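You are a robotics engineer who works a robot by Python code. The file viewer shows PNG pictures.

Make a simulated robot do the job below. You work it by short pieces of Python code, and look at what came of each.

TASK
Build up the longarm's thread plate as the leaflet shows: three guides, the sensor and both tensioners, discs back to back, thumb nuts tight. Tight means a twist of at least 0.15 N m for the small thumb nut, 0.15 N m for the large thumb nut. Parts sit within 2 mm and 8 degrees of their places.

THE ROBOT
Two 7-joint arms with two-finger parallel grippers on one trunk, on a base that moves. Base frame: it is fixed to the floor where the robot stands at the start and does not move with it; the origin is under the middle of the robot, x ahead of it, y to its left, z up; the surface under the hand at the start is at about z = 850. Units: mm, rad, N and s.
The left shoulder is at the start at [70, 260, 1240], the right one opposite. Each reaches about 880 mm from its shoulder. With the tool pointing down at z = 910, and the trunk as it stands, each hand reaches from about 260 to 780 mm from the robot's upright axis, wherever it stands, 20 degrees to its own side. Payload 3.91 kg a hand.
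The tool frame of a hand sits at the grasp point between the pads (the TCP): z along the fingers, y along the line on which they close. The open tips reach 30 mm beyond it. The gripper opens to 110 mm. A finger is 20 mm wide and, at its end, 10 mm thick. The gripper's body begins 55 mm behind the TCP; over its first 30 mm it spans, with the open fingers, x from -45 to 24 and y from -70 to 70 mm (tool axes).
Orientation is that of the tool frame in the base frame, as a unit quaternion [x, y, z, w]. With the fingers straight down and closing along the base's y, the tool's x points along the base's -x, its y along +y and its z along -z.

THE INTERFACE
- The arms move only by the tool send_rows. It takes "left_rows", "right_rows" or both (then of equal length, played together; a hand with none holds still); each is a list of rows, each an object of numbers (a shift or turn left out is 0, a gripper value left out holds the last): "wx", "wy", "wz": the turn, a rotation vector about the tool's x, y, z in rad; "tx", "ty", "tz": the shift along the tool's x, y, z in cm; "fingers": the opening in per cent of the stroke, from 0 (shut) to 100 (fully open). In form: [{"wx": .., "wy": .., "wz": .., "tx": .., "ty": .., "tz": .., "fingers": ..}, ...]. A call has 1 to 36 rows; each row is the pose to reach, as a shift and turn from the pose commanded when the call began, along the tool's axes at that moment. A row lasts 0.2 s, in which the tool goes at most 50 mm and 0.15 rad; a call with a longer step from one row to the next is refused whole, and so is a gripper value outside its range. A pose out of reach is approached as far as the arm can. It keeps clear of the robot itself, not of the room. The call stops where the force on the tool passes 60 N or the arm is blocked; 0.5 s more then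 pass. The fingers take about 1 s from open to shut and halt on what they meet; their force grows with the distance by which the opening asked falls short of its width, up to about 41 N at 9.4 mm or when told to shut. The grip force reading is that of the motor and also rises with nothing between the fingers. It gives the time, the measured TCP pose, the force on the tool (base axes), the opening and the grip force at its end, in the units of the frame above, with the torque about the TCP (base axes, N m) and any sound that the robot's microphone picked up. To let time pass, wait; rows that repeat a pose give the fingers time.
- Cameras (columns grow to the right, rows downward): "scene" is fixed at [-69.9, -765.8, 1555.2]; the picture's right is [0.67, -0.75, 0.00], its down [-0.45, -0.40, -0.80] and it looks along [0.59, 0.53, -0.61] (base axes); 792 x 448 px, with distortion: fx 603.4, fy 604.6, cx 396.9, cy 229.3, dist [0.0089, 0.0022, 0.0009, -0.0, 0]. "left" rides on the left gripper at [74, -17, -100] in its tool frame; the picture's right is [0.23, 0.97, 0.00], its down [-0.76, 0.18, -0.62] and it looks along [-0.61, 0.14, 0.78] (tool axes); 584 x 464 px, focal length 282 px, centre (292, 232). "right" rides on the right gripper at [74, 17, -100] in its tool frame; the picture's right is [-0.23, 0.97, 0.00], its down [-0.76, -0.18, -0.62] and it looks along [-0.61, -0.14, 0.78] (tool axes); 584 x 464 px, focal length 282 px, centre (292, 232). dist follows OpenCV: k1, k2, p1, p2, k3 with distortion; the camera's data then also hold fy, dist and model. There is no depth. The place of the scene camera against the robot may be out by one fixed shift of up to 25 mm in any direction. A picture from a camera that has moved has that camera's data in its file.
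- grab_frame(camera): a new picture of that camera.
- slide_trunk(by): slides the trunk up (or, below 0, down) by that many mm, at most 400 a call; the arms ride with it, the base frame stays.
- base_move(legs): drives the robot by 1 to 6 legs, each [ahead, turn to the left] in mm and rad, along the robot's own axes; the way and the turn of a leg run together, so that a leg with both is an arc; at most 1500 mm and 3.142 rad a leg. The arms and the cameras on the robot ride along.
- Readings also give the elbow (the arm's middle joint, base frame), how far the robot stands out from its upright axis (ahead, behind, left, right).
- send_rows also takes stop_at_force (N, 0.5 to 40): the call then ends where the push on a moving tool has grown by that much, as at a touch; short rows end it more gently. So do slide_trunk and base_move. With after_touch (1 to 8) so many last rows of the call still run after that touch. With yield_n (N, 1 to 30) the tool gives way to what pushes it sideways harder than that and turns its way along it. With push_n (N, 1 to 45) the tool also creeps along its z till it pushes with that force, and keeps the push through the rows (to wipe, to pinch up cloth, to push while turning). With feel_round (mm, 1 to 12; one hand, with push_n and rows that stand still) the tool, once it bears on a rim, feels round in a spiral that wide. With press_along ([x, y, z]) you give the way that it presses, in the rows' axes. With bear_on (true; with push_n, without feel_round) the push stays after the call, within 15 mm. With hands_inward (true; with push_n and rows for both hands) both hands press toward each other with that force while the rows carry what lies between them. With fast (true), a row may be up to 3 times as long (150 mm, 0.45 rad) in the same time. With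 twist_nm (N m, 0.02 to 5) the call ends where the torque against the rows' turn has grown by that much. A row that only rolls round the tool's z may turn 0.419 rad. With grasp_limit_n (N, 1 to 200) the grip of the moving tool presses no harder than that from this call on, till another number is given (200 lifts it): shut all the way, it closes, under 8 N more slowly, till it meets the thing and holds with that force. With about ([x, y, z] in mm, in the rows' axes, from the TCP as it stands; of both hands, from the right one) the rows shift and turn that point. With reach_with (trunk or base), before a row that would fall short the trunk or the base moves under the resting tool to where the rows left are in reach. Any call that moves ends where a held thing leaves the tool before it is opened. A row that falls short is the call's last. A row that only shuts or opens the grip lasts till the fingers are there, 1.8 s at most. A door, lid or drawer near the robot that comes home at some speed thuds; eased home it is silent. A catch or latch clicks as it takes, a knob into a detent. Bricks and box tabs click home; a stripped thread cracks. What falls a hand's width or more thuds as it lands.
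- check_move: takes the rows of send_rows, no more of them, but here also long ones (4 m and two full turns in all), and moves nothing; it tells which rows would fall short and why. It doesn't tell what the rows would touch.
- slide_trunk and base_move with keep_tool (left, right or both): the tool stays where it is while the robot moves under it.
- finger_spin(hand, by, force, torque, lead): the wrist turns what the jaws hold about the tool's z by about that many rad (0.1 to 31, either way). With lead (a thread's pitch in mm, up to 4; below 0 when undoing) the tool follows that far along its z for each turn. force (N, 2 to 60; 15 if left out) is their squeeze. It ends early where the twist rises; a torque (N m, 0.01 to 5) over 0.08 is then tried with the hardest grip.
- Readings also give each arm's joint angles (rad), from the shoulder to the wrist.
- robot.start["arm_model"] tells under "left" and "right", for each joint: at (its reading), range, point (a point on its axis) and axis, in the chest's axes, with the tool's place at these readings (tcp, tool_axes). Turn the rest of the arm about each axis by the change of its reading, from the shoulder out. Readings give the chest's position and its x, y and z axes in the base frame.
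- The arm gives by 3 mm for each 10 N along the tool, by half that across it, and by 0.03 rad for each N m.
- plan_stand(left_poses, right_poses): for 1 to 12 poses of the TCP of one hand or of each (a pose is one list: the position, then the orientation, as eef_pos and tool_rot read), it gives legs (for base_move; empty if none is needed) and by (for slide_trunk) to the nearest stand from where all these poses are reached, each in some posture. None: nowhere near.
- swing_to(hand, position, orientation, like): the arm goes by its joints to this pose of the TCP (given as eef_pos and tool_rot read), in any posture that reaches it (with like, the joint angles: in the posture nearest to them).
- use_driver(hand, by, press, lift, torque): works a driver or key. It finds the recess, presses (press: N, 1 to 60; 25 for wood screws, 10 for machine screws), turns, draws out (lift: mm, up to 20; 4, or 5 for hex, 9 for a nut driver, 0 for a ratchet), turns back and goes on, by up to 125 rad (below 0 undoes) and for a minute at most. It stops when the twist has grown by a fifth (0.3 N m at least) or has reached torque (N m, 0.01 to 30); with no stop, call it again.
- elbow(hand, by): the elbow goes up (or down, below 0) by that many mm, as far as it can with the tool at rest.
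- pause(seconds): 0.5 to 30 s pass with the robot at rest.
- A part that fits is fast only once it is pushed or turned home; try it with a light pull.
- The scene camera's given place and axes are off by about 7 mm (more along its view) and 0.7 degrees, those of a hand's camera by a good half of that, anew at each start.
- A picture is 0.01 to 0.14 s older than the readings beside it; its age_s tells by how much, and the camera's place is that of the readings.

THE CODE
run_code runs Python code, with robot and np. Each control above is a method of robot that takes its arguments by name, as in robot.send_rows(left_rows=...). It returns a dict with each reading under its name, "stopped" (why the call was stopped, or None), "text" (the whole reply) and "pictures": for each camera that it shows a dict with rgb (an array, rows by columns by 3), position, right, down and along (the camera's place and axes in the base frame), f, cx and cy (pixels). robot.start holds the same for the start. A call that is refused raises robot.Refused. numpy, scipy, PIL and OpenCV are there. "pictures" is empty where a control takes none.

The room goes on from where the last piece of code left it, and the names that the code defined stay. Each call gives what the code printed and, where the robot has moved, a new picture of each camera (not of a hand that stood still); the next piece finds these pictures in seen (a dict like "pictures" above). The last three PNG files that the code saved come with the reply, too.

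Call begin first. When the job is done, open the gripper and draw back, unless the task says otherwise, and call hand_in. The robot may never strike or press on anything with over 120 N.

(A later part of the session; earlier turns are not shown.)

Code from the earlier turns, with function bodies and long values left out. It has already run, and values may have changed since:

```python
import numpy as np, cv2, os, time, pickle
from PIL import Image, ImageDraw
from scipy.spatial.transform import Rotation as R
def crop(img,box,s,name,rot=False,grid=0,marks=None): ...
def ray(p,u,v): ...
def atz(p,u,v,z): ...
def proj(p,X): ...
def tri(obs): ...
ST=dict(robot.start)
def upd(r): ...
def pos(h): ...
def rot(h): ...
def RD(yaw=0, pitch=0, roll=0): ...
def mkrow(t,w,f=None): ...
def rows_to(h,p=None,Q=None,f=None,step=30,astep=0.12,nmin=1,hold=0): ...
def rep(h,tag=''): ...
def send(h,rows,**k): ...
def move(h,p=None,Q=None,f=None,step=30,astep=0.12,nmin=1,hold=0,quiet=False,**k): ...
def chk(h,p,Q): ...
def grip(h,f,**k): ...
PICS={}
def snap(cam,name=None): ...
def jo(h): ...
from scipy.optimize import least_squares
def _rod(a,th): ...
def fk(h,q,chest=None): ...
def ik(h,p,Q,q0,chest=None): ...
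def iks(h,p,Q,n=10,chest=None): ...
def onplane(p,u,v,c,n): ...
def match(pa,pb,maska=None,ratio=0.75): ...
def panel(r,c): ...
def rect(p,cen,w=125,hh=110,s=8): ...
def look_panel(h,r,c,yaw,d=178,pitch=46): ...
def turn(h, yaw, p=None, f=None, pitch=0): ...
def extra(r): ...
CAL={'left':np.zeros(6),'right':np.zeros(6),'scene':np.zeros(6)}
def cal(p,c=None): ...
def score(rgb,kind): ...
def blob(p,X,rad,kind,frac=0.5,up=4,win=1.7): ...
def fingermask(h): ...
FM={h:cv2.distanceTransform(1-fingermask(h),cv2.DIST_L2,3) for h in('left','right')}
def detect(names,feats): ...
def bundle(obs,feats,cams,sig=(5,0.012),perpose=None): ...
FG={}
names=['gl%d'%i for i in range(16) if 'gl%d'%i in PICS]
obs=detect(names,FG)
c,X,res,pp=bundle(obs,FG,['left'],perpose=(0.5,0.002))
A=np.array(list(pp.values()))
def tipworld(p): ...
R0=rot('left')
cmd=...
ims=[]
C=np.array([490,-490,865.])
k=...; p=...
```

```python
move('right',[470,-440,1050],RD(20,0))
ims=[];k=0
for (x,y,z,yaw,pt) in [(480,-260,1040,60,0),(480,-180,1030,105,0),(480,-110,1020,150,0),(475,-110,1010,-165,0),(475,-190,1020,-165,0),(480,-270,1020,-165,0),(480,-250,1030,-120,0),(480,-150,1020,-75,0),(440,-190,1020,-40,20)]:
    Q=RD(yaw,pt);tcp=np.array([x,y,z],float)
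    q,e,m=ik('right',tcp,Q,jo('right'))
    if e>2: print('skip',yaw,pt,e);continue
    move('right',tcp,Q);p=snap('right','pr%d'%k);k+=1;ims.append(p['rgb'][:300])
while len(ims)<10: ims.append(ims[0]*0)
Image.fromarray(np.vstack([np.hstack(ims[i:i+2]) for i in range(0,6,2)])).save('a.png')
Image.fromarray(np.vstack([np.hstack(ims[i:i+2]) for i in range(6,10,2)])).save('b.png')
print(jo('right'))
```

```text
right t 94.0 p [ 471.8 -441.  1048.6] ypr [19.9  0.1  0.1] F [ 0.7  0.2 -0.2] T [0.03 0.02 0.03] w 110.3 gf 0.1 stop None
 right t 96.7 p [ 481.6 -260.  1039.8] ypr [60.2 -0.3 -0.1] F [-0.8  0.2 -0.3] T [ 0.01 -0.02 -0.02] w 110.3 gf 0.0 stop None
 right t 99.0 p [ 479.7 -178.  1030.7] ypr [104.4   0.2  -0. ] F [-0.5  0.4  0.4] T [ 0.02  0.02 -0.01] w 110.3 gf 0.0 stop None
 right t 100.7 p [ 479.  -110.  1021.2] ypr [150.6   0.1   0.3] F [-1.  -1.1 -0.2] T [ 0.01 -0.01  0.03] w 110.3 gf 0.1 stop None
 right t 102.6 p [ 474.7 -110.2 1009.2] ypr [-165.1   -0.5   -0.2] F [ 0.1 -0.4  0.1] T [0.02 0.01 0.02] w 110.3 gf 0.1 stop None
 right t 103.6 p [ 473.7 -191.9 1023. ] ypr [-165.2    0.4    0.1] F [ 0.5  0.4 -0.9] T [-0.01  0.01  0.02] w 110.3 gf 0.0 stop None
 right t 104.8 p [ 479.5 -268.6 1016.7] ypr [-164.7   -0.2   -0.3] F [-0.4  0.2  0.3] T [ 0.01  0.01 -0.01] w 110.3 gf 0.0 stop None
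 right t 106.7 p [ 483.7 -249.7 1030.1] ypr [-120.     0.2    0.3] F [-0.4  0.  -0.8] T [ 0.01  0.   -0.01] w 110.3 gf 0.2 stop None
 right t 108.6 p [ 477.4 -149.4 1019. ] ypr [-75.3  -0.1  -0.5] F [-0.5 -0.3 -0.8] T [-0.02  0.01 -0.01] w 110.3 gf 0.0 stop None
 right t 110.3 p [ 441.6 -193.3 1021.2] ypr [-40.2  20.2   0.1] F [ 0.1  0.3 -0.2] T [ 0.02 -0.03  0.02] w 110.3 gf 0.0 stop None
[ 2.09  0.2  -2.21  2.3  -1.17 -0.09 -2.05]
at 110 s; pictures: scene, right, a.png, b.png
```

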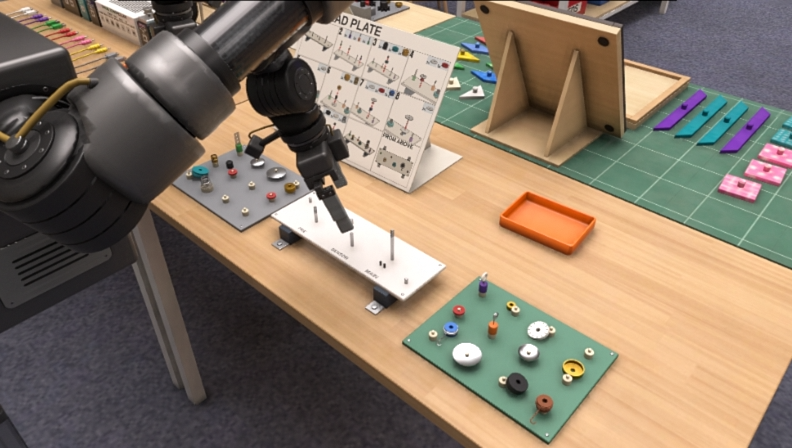

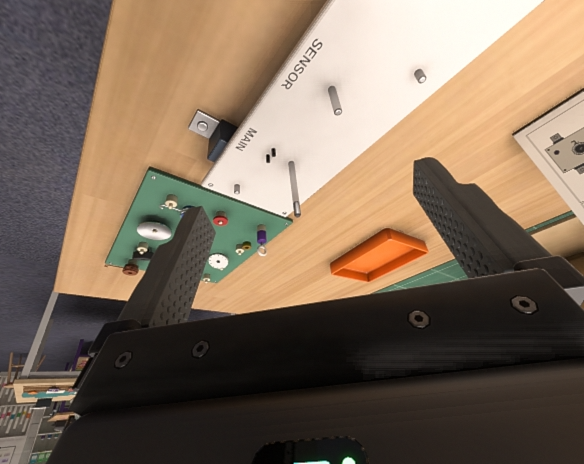

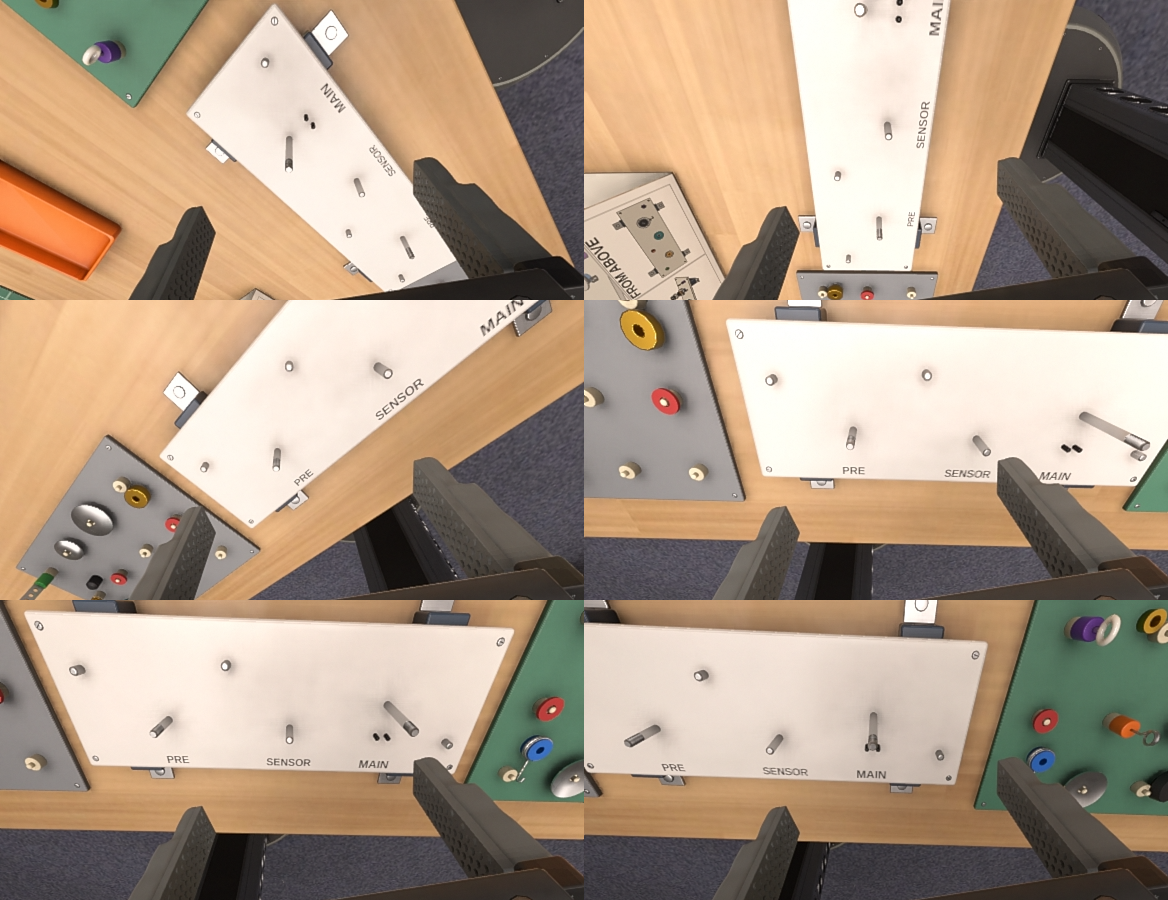

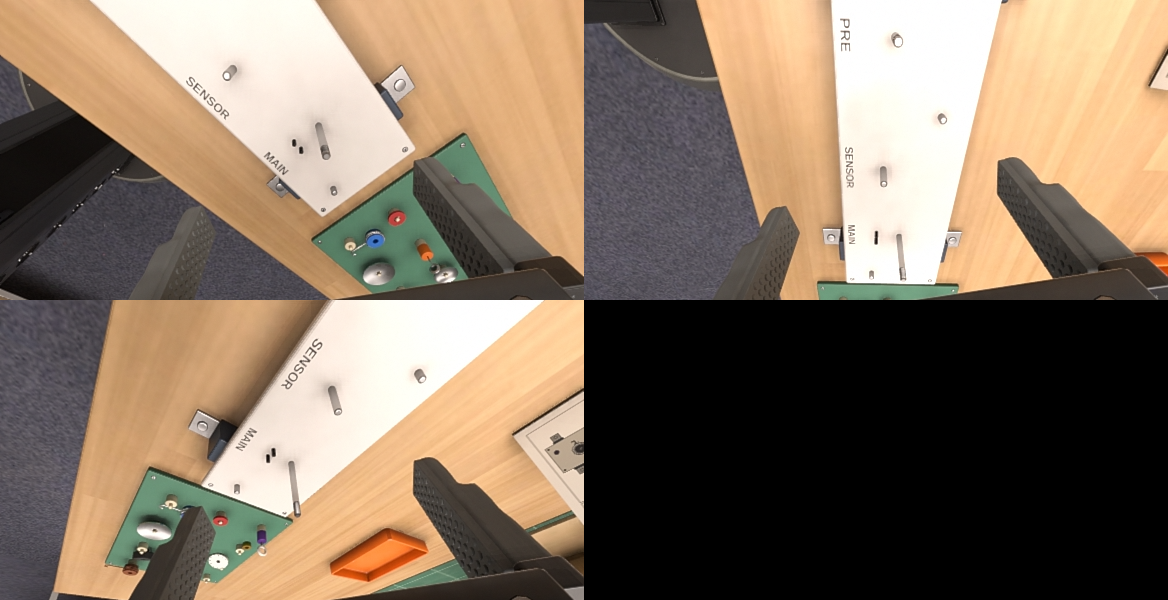

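```python
a,b=PICS['gr0'],PICS['gr7']
init=dict(feltC=((184,113.5),(293.5,217.5),9,'red'),blue=((208,154),(331,207),10,'blue'),bnut=((350,181),(384,48),15,'dark'),orange=((261.5,117),(296.5,160),8,'red'),brown=((398,190),None,12,'creamg'),pegD=((199,181),(356,217),7,'creamg'),pegE=((440.5,26),None,7,'creamg'),purple=((163,16),(229.5,218),8,'blue'),dial=((328.5,43),(233,93),16,'bright'))
FR={}
for k,(ua,ub,rad,kind) in init.items():
    if ub is None: X=atz(a,*ua,866 if k=='pegE' else 876);e=0
    else: X,e=tri([(a,*ua),(b,*ub)])
    FR[k]=[X,rad,kind];print(k,X,e)
del FR['dial']
namesR=['gr%d'%i for i in range(12)]
for it in range(3):
    obs=detect(namesR,FR);c,X,res,pp=bundle(obs,FR,['right'],perpose=(0.4,0.0015))
    CAL.update(c)
    for k in X: FR[k][0]=X[k]
    print(len(obs),c['right'][:3],np.degrees(c['right'][3:]))
for k in X: print(k,X[k])
for n in res: print(n,len(res[n]),res[n].std(0),pp[n][:3],np.degrees(pp[n][3:]))
```

```text
feltC [ 488.   -415.63  887.57] [array([-2.4,  4. ]), array([-2.7, -2.7])]
blue [ 454.96 -428.71  887.34] [array([-2.6,  4.3]), array([-3.3, -3.3])]
bnut [ 436.4  -551.06  891.49] [array([-3.1,  3.8]), array([-4.6, -5. ])]
orange [ 488.45 -475.42  893.16] [array([-3.2,  4.8]), array([-4. , -3.7])]
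brown [ 424.12 -604.12  876.  ] 0
pegD [ 429.16 -416.76  885.98] [array([-1.9,  3.2]), array([-2.5, -2.6])]
pegE [ 550.3  -603.62  866.  ] 0
purple [ 547.44 -415.34  890.37] [array([-3. ,  5.8]), array([-3.4, -2.7])]
dial [ 535.63 -520.95  885.7 ] [array([-4.9,  6.3]), array([-5.7, -4.7])]
49 [-7.15 -2.69  0.58] [ 0.55 -0.15  0.86]
67 [-7.51 -4.48  2.42] [0.44 0.04 0.56]
67 [-7.51 -4.5   2.45] [0.45 0.04 0.55]
blue [ 456.13 -419.17  868.66]
bnut [ 433.27 -549.91  863.88]
brown [ 427.94 -594.3   873.81]
feltC [ 491.75 -407.1   869.35]
orange [ 491.33 -469.72  875.64]
pegD [ 429.09 -406.67  863.73]
pegE [ 553.35 -595.6   863.89]
purple [ 554.36 -407.74  875.21]
gr0 6 [0.09 0.16] [-0.09 -0.07  0.53] [-0.   -0.02 -0.05]
gr1 6 [0.05 0.12] [ 0.32 -0.33 -0.35] [0.05 0.04 0.09]
gr10 6 [0.12 0.48] [ 0.13  0.29 -0.12] [-0.07 -0.04  0.09]
gr11 7 [0.64 0.38] [-0.27  0.2  -0.19] [ 0.08  0.15 -0.13]
gr2 4 [0.22 0.18] [-0.43  0.37 -0.35] [-0.12 -0.09  0.01]
gr3 5 [0.52 0.11] [0.28 0.05 0.8 ] [-0.04 -0.03  0.03]
gr4 6 [0.1  0.09] [ 0.03 -0.11 -0.17] [ 0.03 -0.03 -0.  ]
gr5 6 [0.34 0.11] [ 0.03  0.25 -0.06] [ 0.01 -0.01 -0.07]
gr6 5 [0.14 0.06] [-0.18 -0.16  0.27] [ 0.02 -0.03  0.02]
gr7 6 [0.08 0.14] [ 0.29  0.24 -0.2 ] [-0.05  0.03  0.08]
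gr8 5 [0.64 0.18] [-0.68 -0.65  0.62] [ 0.05  0.   -0.12]
gr9 5 [0.04 0.12] [ 0.39 -0.21 -0.43] [0.05 0.06 0.04]
at 110 s; pictures: none, as the robot has not moved
```

```python
for n in pp: PICS[n]['pp']=pp[n]
obs=detect(names,FG);c,X,res,ppl=bundle(obs,FG,['left'],perpose=(0.4,0.0015));CAL.update(c);print(c)
for k in X: FG[k][0]=X[k]
for n in ppl: PICS[n]['pp']=ppl[n]
def cp(n):
    p=PICS[n] if isinstance(n,str) else n
    return cal(p,CAL[p['cam']]+p.get('pp',0))
a,b=cp('pr4'),cp('pr0')
for k,(ua,ub) in dict(G=((74,71.5),(402,281)),PRE=((155,132),(410,256)),O=((225,66.5),(349,236)),SEN=((289.5,140.5),(362,194.5)),MAIN=((414.5,132.5),(289,168)),P=((449.5,145.5),(264.5,64)),mb=((388,106),(289,139)),s1=((39,25.5),None),s2=((501,42),(197,115)),k1=((377,138),(313.5,127)),k2=((388,138.5),(306.5,119))).items():
    if ub: print(k,tri([(a,*ua),(b,*ub)]))
crop(a['rgb'],(20,0,300,180),5,'a.png',grid=20);crop(a['rgb'],(270,0,550,190),5,'b.png',grid=20)
```

```text
{'left': array([-0.16, -1.76,  2.74, -0.  ,  0.  ,  0.  ])}
G (array([514.84, -38.69, 899.29]), [array([ 0.5, -0.7]), array([0.5, 0.2])])
PRE (array([482.23, -91.19, 919.61]), [array([ 0.5, -0.6]), array([0.5, 0.2])])
O (array([ 519.84, -140.29,  897.84]), [array([ 0.5, -0.8]), array([0.6, 0.1])])
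SEN (array([ 476.57, -184.44,  915.61]), [array([ 0.4, -0.5]), array([0.5, 0.1])])
MAIN (array([ 495.21, -258.94,  948.33]), [array([ 1. , -0.8]), array([ 0.9, -0.1])])
P (array([ 468.17, -313.19,  897.15]), [array([ 0.7, -0.5]), array([ 0.8, -0.1])])
mb (array([ 495.24, -259.12,  890.03]), [array([ 0.7, -0.7]), array([ 0.8, -0.1])])
s2 (array([ 537.06, -326.52,  888.9 ]), [array([ 1.1, -0.8]), array([ 0.8, -0.1])])
k1 (array([ 472.34, -253.89,  895.54]), [array([ 0.3, -0.3]), array([ 0.4, -0. ])])
k2 (array([ 472.2 , -262.74,  895.66]), [array([ 0.4, -0.4]), array([ 0.5, -0. ])])
at 110 s; pictures: a.png, b.png
```

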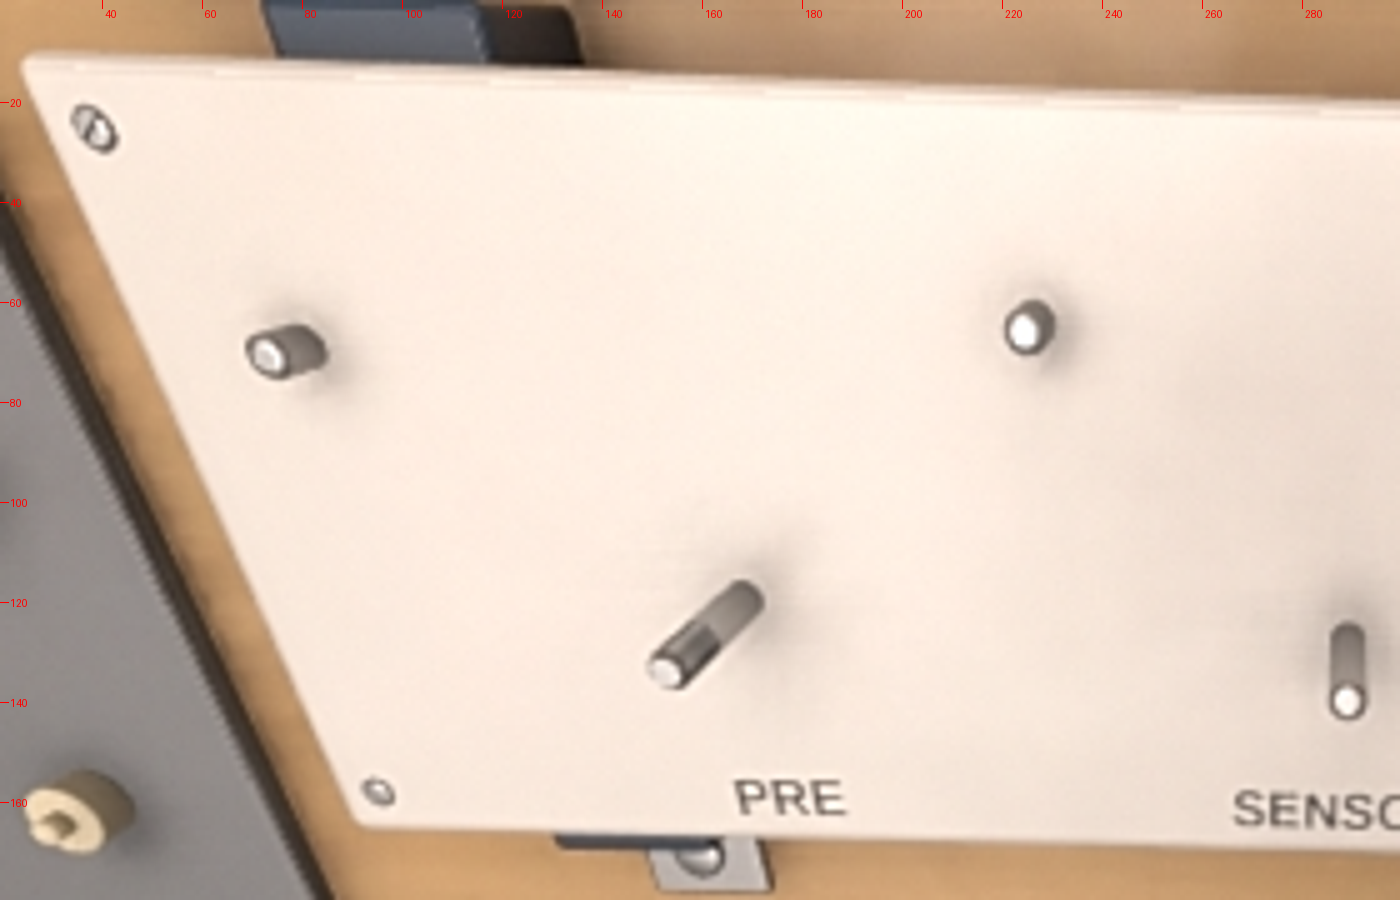

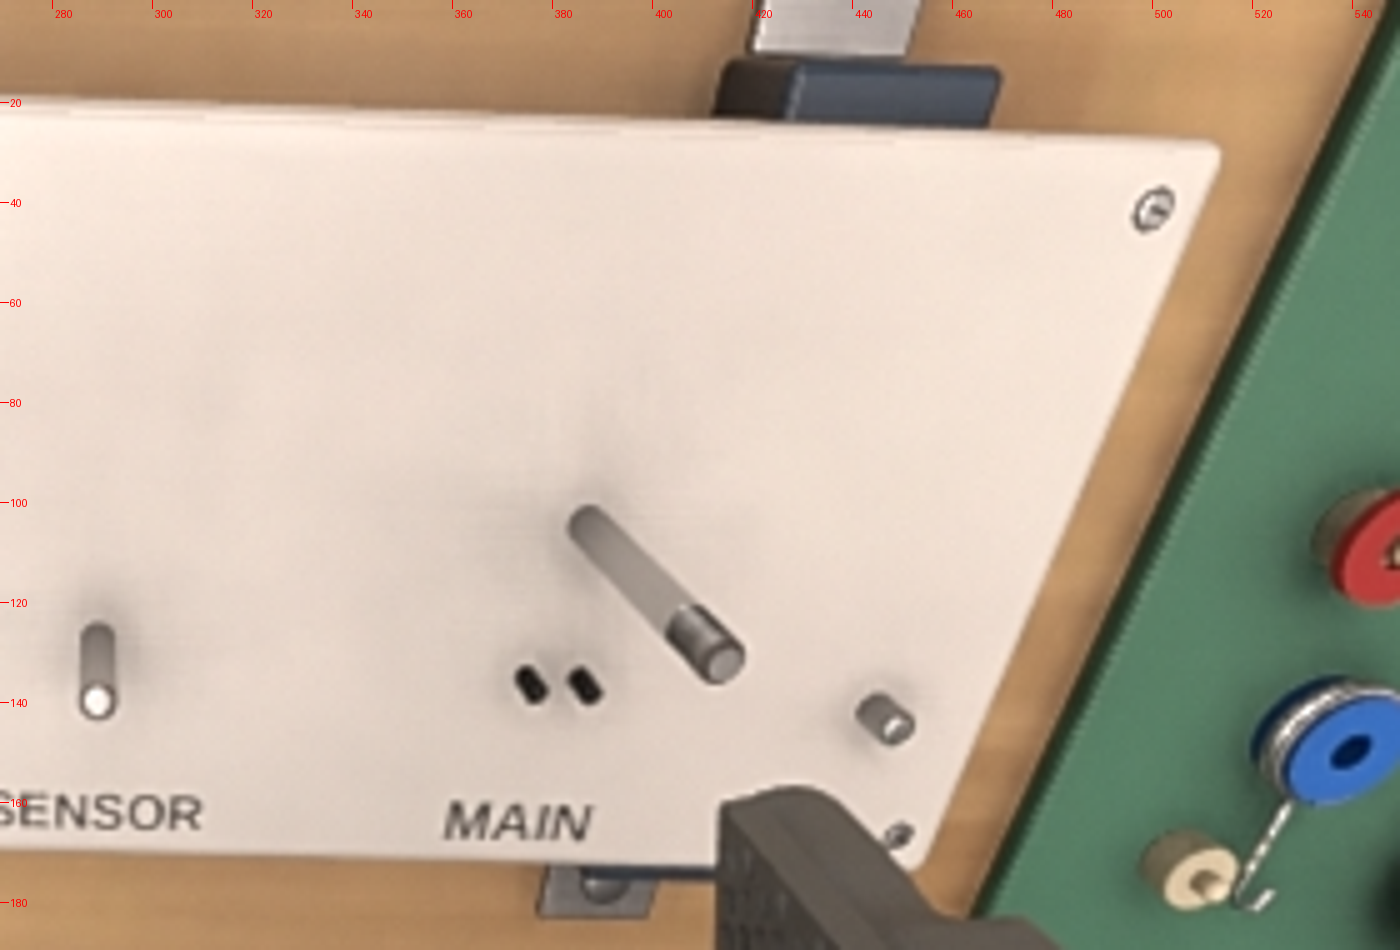

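```python
lib4 = r'''
from scipy.ndimage import map_coordinates
def cp(n):
    p=PICS[n] if isinstance(n,str) else n
    return cal(p,CAL[p['cam']]+p.get('pp',0))
_TH=np.linspace(0,2*np.pi,48,endpoint=False);_C=np.c_[np.cos(_TH),np.sin(_TH),0*_TH]
def O(x,y,z,r,h,kind='cyl',tx=0.,ty=0.,**k): return dict(x=x,y=y,z=z,r=r,h=h,kind=kind,tx=tx,ty=ty,**k)
# z = centre of the top face, h = height below it, (tx,ty) = horizontal part of the axis
def oaxis(o): return np.array([o['tx'],o['ty'],np.sqrt(max(1e-6,1-o['tx']**2-o['ty']**2))])
def oshapes(o):
    r,h=o['r'],o['h'];k=o['kind']
    if k=='cyl': S=[[(r,0),(r,-h)]]
    elif k=='post': S=[[(r-0.9,0),(r,-0.9),(r,-h)]]
    elif k=='ring': S=[[(r,0)]]
    elif k=='cone': S=[[(o['r2'],0),(r,-h)]]
    elif k=='cap': S=[[(o['r2'],0),(r,-o['c']),(r,-h)]]
    if 'rh' in o: S.append([(o['rh'],o.get('zh',0))])
    if o.get('top'): S.append([(r,0)])
    return S
def opts(o):
    a=oaxis(o);e1=np.cross([0,1,0],a);e1/=np.linalg.norm(e1);M=np.array([e1,np.cross(a,e1),a]);c=np.array([o['x'],o['y'],o['z']])
    return [np.concatenate([(_C*r+[0,0,z])@M+c for r,z in s]) for s in oshapes(o)]
def edges(p,o,rng=2.0,mask=None,minc=6):
    img=p['rgb'].astype(np.float32);H,W=img.shape[:2];out=[]
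    for si,X in enumerate(opts(o)):
        if ((X-p['position'])@p['along']).min()<30: continue
        uv=proj(p,X)
        if uv[:,0].max()<0 or uv[:,0].min()>W or uv[:,1].max()<0 or uv[:,1].min()>H: continue
        hi=cv2.convexHull(uv.astype(np.float32),returnPoints=False).ravel();hj=np.roll(hi,-1)
        d=uv[hj]-uv[hi];L=np.linalg.norm(d,axis=1);cs=np.r_[0,np.cumsum(L)]
        s=np.linspace(0,cs[-1],int(np.clip(cs[-1]/1.5,12,60)),endpoint=False);k=np.searchsorted(cs,s,side='right')-1;w=(s-cs[k])/np.maximum(L[k],1e-9)
        q=uv[hi[k]]+d[k]*w[:,None];n=np.c_[d[k,1],-d[k,0]]/np.maximum(L[k],1e-9)[:,None]
        n*=np.sign(((q-uv.mean(0))*n).sum(1))[:,None]
        ok=(q[:,0]>3)&(q[:,0]<W-4)&(q[:,1]>3)&(q[:,1]<H-4)
        qi=np.clip(q.round().astype(int),0,[W-1,H-1])
        mk=p.get('mask',FM.get(p['cam'])) if mask is None else mask
        if mk is not None: ok&=mk[qi[:,1],qi[:,0]]>1.5
        t=np.arange(-rng-1,rng+1.01,0.25);S=q[:,None]+n[:,None]*t[None,:,None]
        V=np.stack([map_coordinates(img[...,c],[S[...,1],S[...,0]],order=1,mode='nearest') for c in range(3)],-1)
        G=np.linalg.norm(V[:,4:]-V[:,:-4],axis=2);tg=t[2:-2]
        if o.get('pol') and si==0: G=np.maximum(0,o['pol']*(V[:,4:]-V[:,:-4]).sum(2))/1.73
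        j=np.argmax(G*np.exp(-0.5*(tg/(rng*1.0))**2),1);g=G[np.arange(len(j)),j]
        Wt=np.maximum(0,G-0.7*g[:,None])*(abs(tg[None]-tg[j][:,None])<=1.0);te=(Wt*tg).sum(1)/np.maximum(Wt.sum(1),1e-9)
        ok&=(g>minc)&(abs(te)<rng+0.2)
        if ok.sum()>=5: out.append((si,hi[k][ok],hj[k][ok],w[ok],n[ok],(q+n*te[:,None])[ok],np.minimum(1,g[ok]/25)))
    return out
def fit(objs,views,free,freeview=False,rngs=(3,2,1.3,1.0),prior=(0.5,0.002),verbose=True,skip=()):
    # objs: dict name->obj ; free: dict name->list of keys ; views: names or picture dicts
    V=[PICS[v] if isinstance(v,str) else v for v in views]
    keys=[(n,k) for n in free for k in free[n]]
    for rng in rngs:
        E=[{n:edges(cp(p),o,rng) for n,o in objs.items() if (vn if isinstance(vn,str) else '',n) not in skip} for p,vn in zip(V,views)]
        x0=np.array([objs[n][k] for n,k in keys],float);nk=len(keys)
        sc=np.array([0.05 if k in('tx','ty') else 1. for n,k in keys])
        if freeview: x0=np.r_[x0,np.concatenate([p.get('pp',np.zeros(6)) for p in V])];sc=np.r_[sc,np.tile([1,1,1,.004,.004,.004],len(V))]
        def f(x,det=False):
            oo={n:dict(o) for n,o in objs.items()}
            for (n,k),v in zip(keys,x): oo[n][k]=v
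            PT={n:opts(o) for n,o in oo.items()};r=[];dd={}
            for j,p in enumerate(V):
                c=cal(p,CAL[p['cam']]+(x[nk+6*j:nk+6*j+6] if freeview else p.get('pp',0)))
                for n,es in E[j].items():
                    for si,a,b,w,nn,e,wt in es:
                        uv=proj(c,PT[n][si]);rr=((uv[a]*(1-w[:,None])+uv[b]*w[:,None]-e)*nn).sum(1);r.append(rr*wt);dd.setdefault(n,[]).append(rr)
            if det: return dd
            if freeview: r.append((0.6*x[nk:].reshape(-1,6)/np.r_[[prior[0]]*3,[prior[1]]*3]).ravel())
            r.append(0.02*(x[:nk]-x0[:nk])/sc[:nk])
            return np.concatenate(r)
        s=least_squares(f,x0,loss='soft_l1',f_scale=0.3,x_scale=sc,max_nfev=12)
        for (n,k),v in zip(keys,s.x): objs[n][k]=float(v)
        if freeview:
            for j,p in enumerate(V): p['pp']=s.x[nk+6*j:nk+6*j+6].copy()
    dd=f(s.x,True)
    if verbose:
        for n in (free if free else dd):
            rr=np.concatenate(dd[n]) if n in dd else np.zeros(1)
            print('%-7s'%n,' '.join('%s=%.2f'%(k,objs[n][k]) if k not in('tx','ty') else '%s=%.3f'%(k,objs[n][k]) for k in (free[n] if free else [])),'| n %d med|r| %.2f'%(len(rr),np.median(abs(rr))))
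    return dd
def overlay(p,objs,cen,half,s=8,draw=True,marks=None):
    p=cp(p);uv=proj(p,cen);z=(np.array(cen)-p['position'])@p['along'];w=int(half*p['f']/z)+1
    box=(int(uv[0])-w,int(uv[1])-w,int(uv[0])+w,int(uv[1])+w);sc=s
    im=Image.fromarray(p['rgb']).crop(box).resize((int(2*w*sc),int(2*w*sc)),Image.BICUBIC);d=ImageDraw.Draw(im)
    if draw:
        for o in objs:
            for X in opts(o):
                for Rg in X.reshape(-1,48,3):
                    q=(proj(p,Rg)-box[:2]+0.5)*sc
                    for a in q: d.ellipse([a[0]-1,a[1]-1,a[0]+1,a[1]+1],fill=(255,0,255))
    if marks is not None:
        for a in (proj(p,np.array(marks))-box[:2]+0.5)*sc: d.line([(a[0]-6,a[1]),(a[0]+6,a[1])],fill=(0,255,255),width=2);d.line([(a[0],a[1]-6),(a[0],a[1]+6)],fill=(0,255,255),width=2)
    return im
def oc(o): return np.array([o['x'],o['y'],o['z']])
def sheet(ims,name,cols=4,size=340):
    rows=(len(ims)+cols-1)//cols;S=Image.new('RGB',(cols*size,rows*size))
    for i,im in enumerate(ims): S.paste(im.resize((size,size),Image.LANCZOS),((i%cols)*size,(i//cols)*size))
    S.save(name)
def visible(p,X,m=8):
    p=cp(p);uv=proj(p,X);H,W=p['rgb'].shape[:2]
    return (np.array(X)-p['position'])@p['along']>40 and m<uv[0]<W-m and m<uv[1]<H-m and (p['cam']=='scene' or FM[p['cam']][int(uv[1]),int(uv[0])]>m)
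def show(objs,views,name,half=None,cols=4,size=340,draw=True,nmax=12):
    cen=oc(objs[0])-[0,0,objs[0]['h']/2];half=half or max(objs[0]['r']*1.8,objs[0]['h']*0.7)
    sheet([overlay(v,objs,cen,half,draw=draw) for v in views if visible(v,cen)][:nmax],name,cols,size)
'''
open('lib4.py','w').write(lib4); exec(lib4)
ZP=889.
PL=dict(G=O(514.8,-38.7,898.5,3,9.5,'post',pol=1),PRE=O(482.2,-91.2,920,3,31,'post',pol=1),O=O(519.8,-140.3,898.5,3,9.5,'post',pol=1),SEN=O(476.6,-184.4,915.6,3,26.6,'post',pol=1),MAIN=O(495.2,-259,948.3,3,59.3,'post',pol=1),P=O(468.2,-313.2,898,3,9,'post',pol=1),
 k1=O(472.3,-253.9,899,1.5,10,pol=1),k2=O(472.2,-262.7,899,1.5,10,pol=1))
for k,uv in dict(s1=(38.3,25.4),s2=(500.2,41.3),s3=(95.2,157.8),s4=(449.3,166.3)).items():
    X=atz(cp('pr4'),*uv,889.5);PL[k]=O(X[0],X[1],889.5,2.7,0,'ring',pol=1)
PV=['pr%d'%i for i in range(9)]
t0=time.time()
fit(PL,PV,{k:['x','y','z','r']+([] if k[0]=='s' else ['h']) for k in PL},freeview=True,rngs=(2.5,1.5,1.0))
print(time.time()-t0)
for k in PL: print(k,PL[k]['z']-PL[k]['h'])
for v in PV: print(PICS[v]['pp'][:3],np.degrees(PICS[v]['pp'][3:]))
show([PL['MAIN']],PV,'a.png',half=30)
```

```text
G       x=514.67 y=-36.05 z=897.81 r=2.79 h=9.59 | n 78 med|r| 0.15
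PRE     x=481.14 y=-89.26 z=920.97 r=2.81 h=33.07 | n 270 med|r| 0.12
O       x=519.95 y=-139.32 z=897.73 r=2.82 h=9.76 | n 164 med|r| 0.12
SEN     x=476.60 y=-184.02 z=915.74 r=2.84 h=27.77 | n 293 med|r| 0.11
MAIN    x=495.67 y=-258.43 z=949.27 r=2.83 h=61.50 | n 424 med|r| 0.14
P       x=467.96 y=-313.10 z=897.27 r=2.83 h=9.64 | n 141 med|r| 0.10
k1      x=472.24 y=-253.92 z=895.43 r=1.65 h=7.63 | n 104 med|r| 0.10
k2      x=472.18 y=-262.74 z=895.24 r=1.65 h=7.44 | n 99 med|r| 0.07
s1      x=539.14 y=-19.46 z=888.07 r=2.53 | n 41 med|r| 0.23
s2      x=537.35 y=-326.49 z=887.27 r=2.62 | n 84 med|r| 0.18
s3      x=447.38 y=-18.46 z=887.44 r=2.62 | n 47 med|r| 0.15
s4      x=445.27 y=-325.72 z=887.23 r=2.61 | n 75 med|r| 0.16
28.064963340759277
G 888.2205489212571
PRE 887.8997913957231
O 887.9701436359584
SEN 887.9756430637725
MAIN 887.7719348977872
P 887.6291287062792
k1 887.7958398891295
k2 887.8057053757284
s1 888.0711579540097
s2 887.268173695569
s3 887.4448622443991
s4 887.2308988079627
[ 0.92 -0.23  0.05] [-0.09  0.02  0.01]
[-0.79 -1.23  0.01] [-0.06 -0.08 -0.09]
[1.26 0.28 0.16] [-0.07 -0.02  0.04]
[ 1.22 -0.07 -0.67] [-0.12 -0.01 -0.05]
[ 0.4  -0.54 -0.77] [-0.1  -0.04 -0.07]
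[-0.67  0.18 -0.36] [-0.06 -0.02  0.05]
[-0.69 -1.39 -0.2 ] [-0.03  0.01  0.01]
[-0.05  0.28  0.18] [-0.14  0.07 -0.02]
[-0.04 -0.56 -0.22] [-0.01 -0.01 -0.03]
at 110 s; pictures: a.png
```

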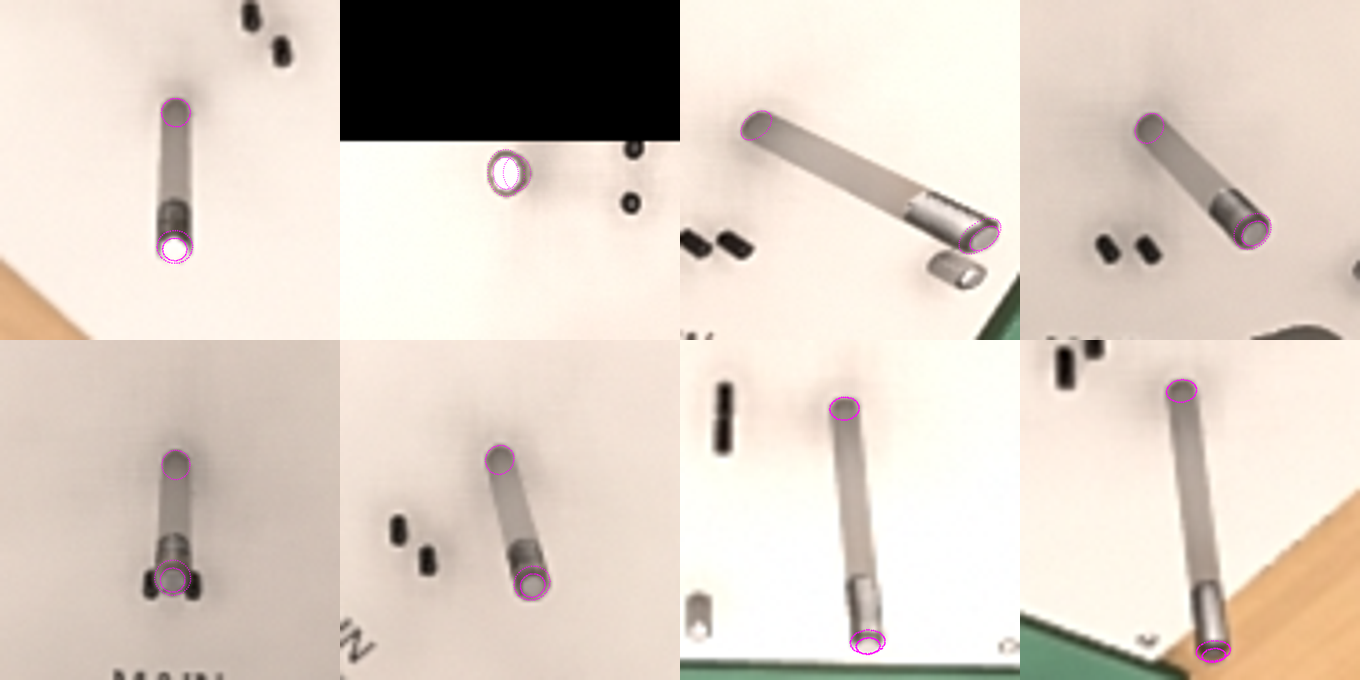

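```python
a=cp('gr0')
def at(uv,z): X=atz(a,*uv,z);return X[0],X[1],z
GR=dict(feltC=O(491.75,-407.1,871,9,3.5),blue=O(456.1,-419.2,872,9.5,12,'ring',rh=3.2),bnut=O(433.3,-549.9,871,15,10,rh=3,tx=0,ty=-.3),
 orange=O(491.3,-469.7,884,6.5,16),purple=O(554.4,-407.7,884,6.5,16),pegD=O(429.1,-406.7,867.5,6.3,8),pegE=O(553.4,-595.6,867.5,6.3,8),
 dial=O(*at((328,44.5),868),16,4,rh=3.2),cup=O(*at((420,90),867),15,7),spacer=O(*at((242,8),866),6.5,6,rh=3.2),
 sdisc2=O(*at((339.5,118.5),872),15,0,'ring'),ldisc2=O(*at((265,185),872),20,0,'ring'),brown=O(427.9,-594.3,880,11,12),
 pegS=O(*at((259.5,20),867.5),6.3,8),pegDi=O(*at((352,22),867.5),6.3,8),pegCu=O(*at((415,120),867.5),6.3,8),pegN=O(*at((330,184.5),867.5),6.3,8))
base=['x','y','z','r']
t0=time.time()
fit(GR,namesR,dict(feltC=base+['h'],blue=base+['rh'],orange=base+['h'],purple=base+['h'],pegD=base+['h'],pegE=base+['h'],sdisc2=base,ldisc2=base,brown=base+['h'],
   bnut=base+['h','tx','ty'],dial=base+['h','tx','ty','rh'],cup=base+['h','tx','ty'],spacer=base+['h','rh'],pegS=['x','y'],pegDi=['x','y'],pegCu=['x','y'],pegN=['x','y']),rngs=(4,3,2,1.3,1))
print(time.time()-t0)
show([GR['bnut']],namesR,'a.png');show([GR['dial']],namesR,'b.png');show([GR['cup']],namesR,'c.png')
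```

```text
feltC   x=491.61 y=-407.40 z=871.27 r=9.25 h=0.04 | n 519 med|r| 0.15
blue    x=456.13 y=-419.76 z=869.69 r=10.57 rh=3.26 | n 822 med|r| 0.32
orange  x=491.27 y=-469.77 z=883.30 r=6.57 h=15.50 | n 554 med|r| 0.17
purple  x=554.13 y=-407.81 z=882.82 r=6.64 h=14.82 | n 430 med|r| 0.22
pegD    x=429.15 y=-406.86 z=868.31 r=6.20 h=10.25 | n 382 med|r| 0.24
pegE    x=553.22 y=-595.47 z=867.26 r=6.34 h=0.16 | n 220 med|r| 0.15
sdisc2  x=490.97 y=-532.09 z=871.94 r=14.99 | n 678 med|r| 0.39
ldisc2  x=428.79 y=-469.38 z=871.83 r=20.64 | n 701 med|r| 0.25
brown   x=428.04 y=-594.44 z=879.16 r=10.55 h=10.39 | n 399 med|r| 0.46
bnut    x=435.06 y=-550.42 z=873.62 r=14.34 h=9.53 tx=0.121 ty=-0.307 | n 833 med|r| 0.32
dial    x=540.20 y=-518.06 z=868.11 r=15.82 h=0.23 tx=-0.273 ty=0.254 rh=3.22 | n 914 med|r| 0.21
cup     x=512.06 y=-592.40 z=866.26 r=13.51 h=7.56 tx=-0.033 ty=0.047 | n 500 med|r| 0.34
spacer  x=559.71 y=-458.73 z=865.99 r=6.89 h=7.34 rh=3.23 | n 674 med|r| 0.26
pegS    x=553.78 y=-470.28 | n 426 med|r| 0.39
pegDi   x=553.50 y=-532.82 | n 367 med|r| 0.28
pegCu   x=490.44 y=-594.86 | n 348 med|r| 0.35
pegN    x=428.34 y=-531.69 | n 353 med|r| 0.36
81.42573022842407
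at 110 s; pictures: a.png, b.png, c.png
```

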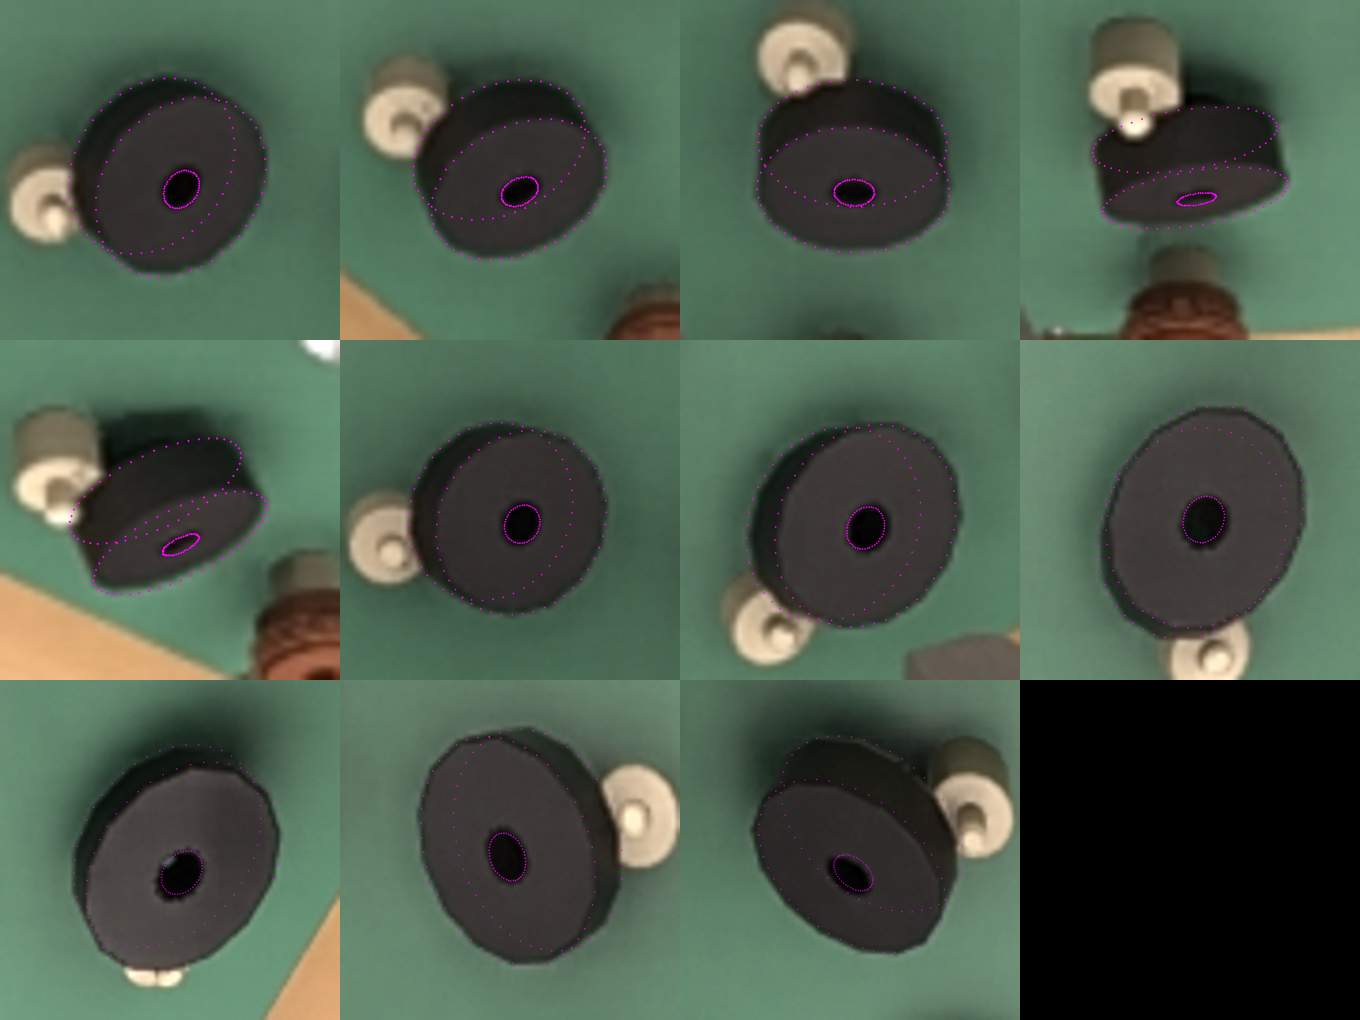

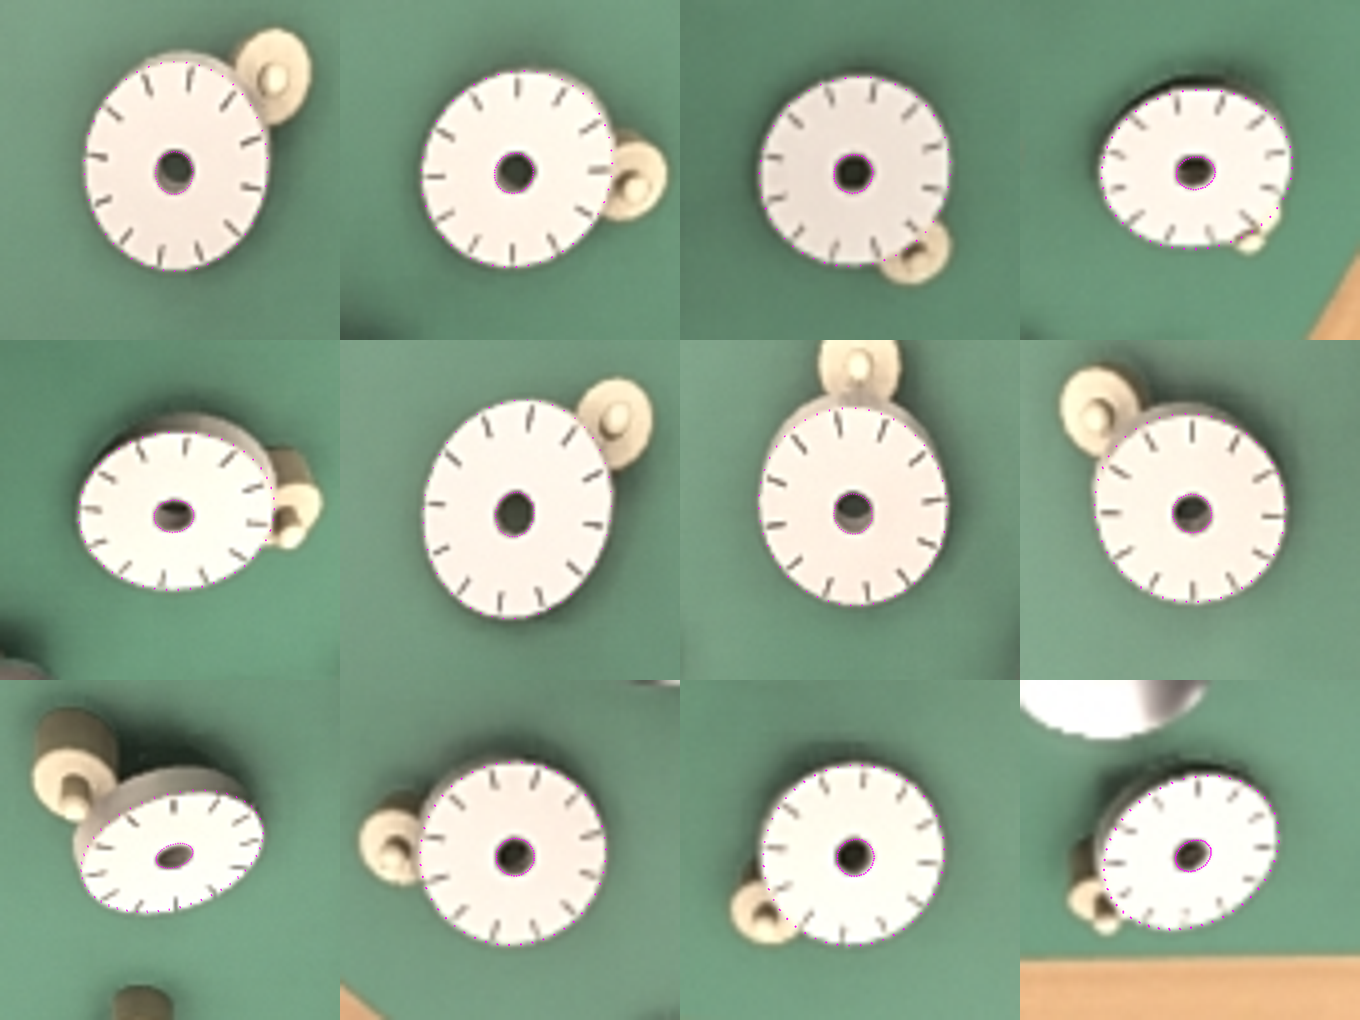

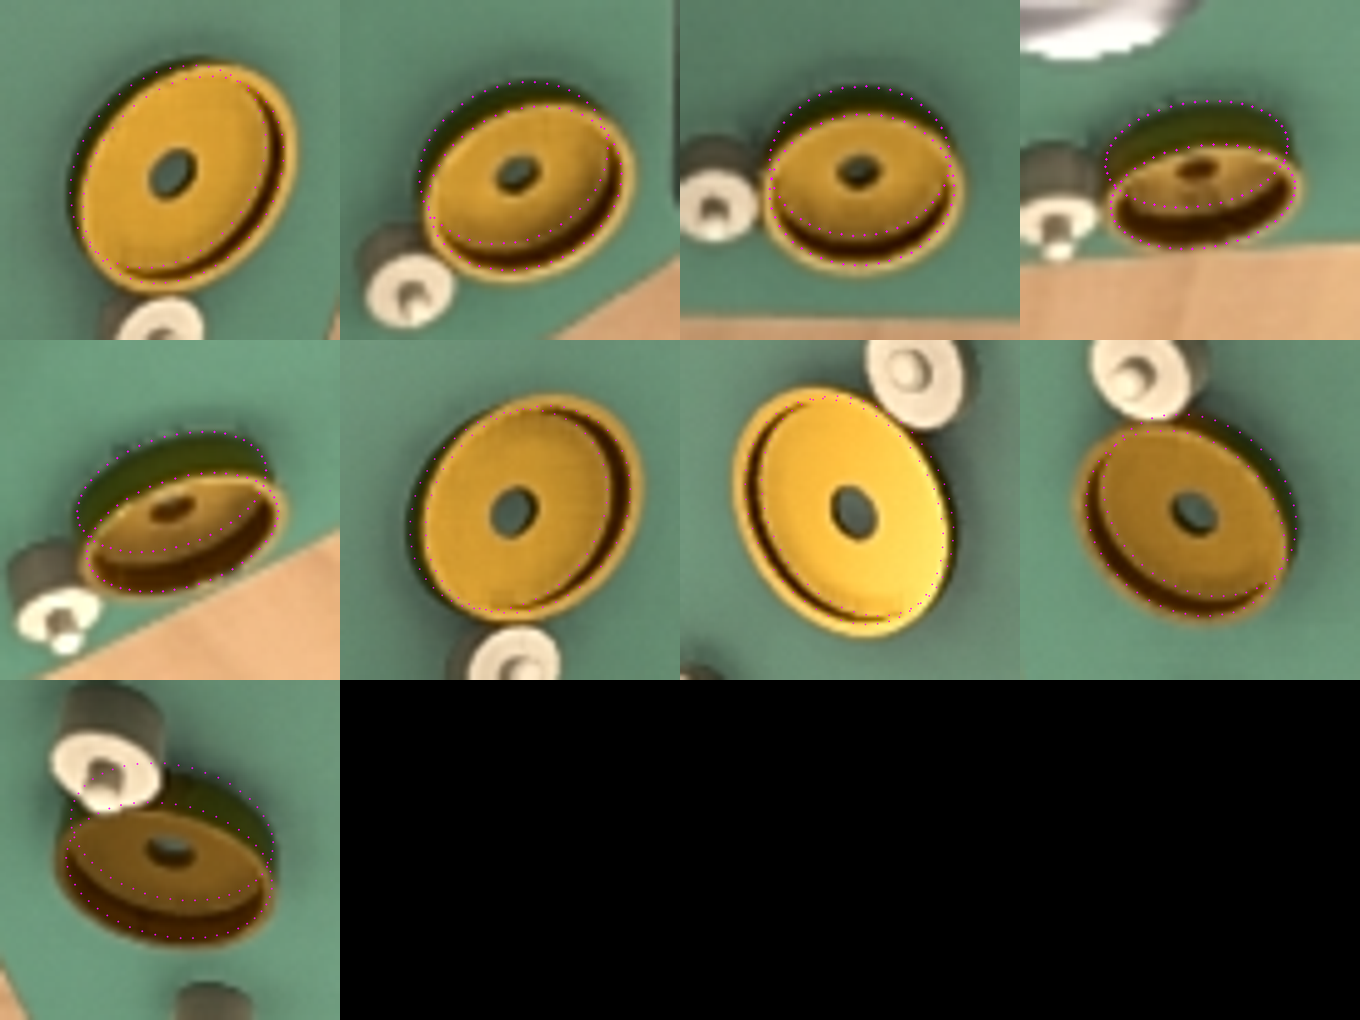

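```python
def fit1(D,k,views,free,**kw): return fit({k:D[k]},views,{k:free},**kw)
GR['cup'].update(r=15,z=866.5,h=8,tx=0,ty=0,rh=3.2,zh=-6)
fit1(GR,'cup',namesR,base+['h','rh','zh'],rngs=(1.3,1,.8))
a=cp('gl5')
GL=dict(feltA=O(494.8,191.5,871.3,9.2,0,'ring'),feltB=O(494,64.6,871.3,9.2,0,'ring'),cap=O(512.7,227.8,872,7,14,'cap',r2=4,c=3),
 teal=O(451.7,245.5,872,16,8,rh=3.2),pegA=O(494.4,128,867.5,6.3,10),pegB=O(431,128.4,867.5,6.3,10),pegC=O(430.7,65.2,867.5,6.3,10),
 green=O(*at((221,79),883),6.6,15),sdisc1=O(*at((307.5,71),869),15,0,'ring'),ldisc1=O(*at((392,66),869),20.5,0,'ring'),snut=O(*at((474.5,94),872),11,8,rh=3),
 spring=O(*at((234.5,161),882),6,0,'ring'),cone=O(*at((307,218),888),6,0,'ring'),pegT=O(432,254.5,867.5,6.3,10),pegSn=O(557,64,867.5,6.3,10))
for k,fr in dict(feltA=base,feltB=base,cap=base+['h','r2','c'],teal=base+['h','tx','ty','rh'],pegA=base+['h'],pegB=base+['h'],pegC=base+['h'],green=base+['h'],sdisc1=base+['tx','ty'],ldisc1=base+['tx','ty'],snut=base+['h','tx','ty','rh'],spring=base,cone=base,pegT=['x','y'],pegSn=['x','y']).items():
    fit1(GL,k,names,fr,rngs=(4,3,2,1.3,1))
show([GL['teal']],names,'a.png');show([GL['snut']],names,'b.png');show([GL['cap']],names,'c.png')
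```

```text
cup     x=512.24 y=-592.80 z=865.99 r=14.69 h=6.31 rh=3.33 zh=-4.63 | n 616 med|r| 0.29
feltA   x=494.95 y=191.52 z=871.13 r=9.26 | n 753 med|r| 0.12
feltB   x=494.21 y=65.11 z=871.19 r=9.27 | n 397 med|r| 0.14
cap     x=512.80 y=227.73 z=872.52 r=7.14 h=13.93 r2=5.84 c=1.80 | n 715 med|r| 0.11
teal    x=453.66 y=244.56 z=872.48 r=16.72 h=0.16 tx=0.290 ty=-0.126 rh=3.21 | n 1072 med|r| 0.18
pegA    x=494.60 y=128.32 z=868.55 r=6.15 h=10.63 | n 549 med|r| 0.14
pegB    x=431.50 y=128.73 z=868.49 r=6.15 h=10.52 | n 372 med|r| 0.14
pegC    x=431.05 y=65.50 z=868.41 r=6.18 h=10.53 | n 296 med|r| 0.16
green   x=558.48 y=254.22 z=883.35 r=6.81 h=14.90 | n 758 med|r| 0.25
sdisc1  x=558.19 y=190.29 z=866.79 r=14.20 tx=0.228 ty=-0.187 | n 804 med|r| 0.61
ldisc1  x=557.73 y=128.05 z=867.00 r=20.80 tx=-0.006 ty=0.010 | n 776 med|r| 0.18
snut    x=539.50 y=62.82 z=871.69 r=11.23 h=0.04 tx=-0.002 ty=0.018 rh=3.08 | n 503 med|r| 0.21
spring  x=495.33 y=253.89 z=883.38 r=6.00 | n 511 med|r| 0.38
cone    x=436.42 y=192.41 z=886.52 r=6.46 | n 309 med|r| 0.62
pegT    x=432.03 y=254.89 | n 259 med|r| 0.43
pegSn   x=557.24 y=64.25 | n 328 med|r| 0.26
at 110 s; pictures: a.png, b.png, c.png
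```

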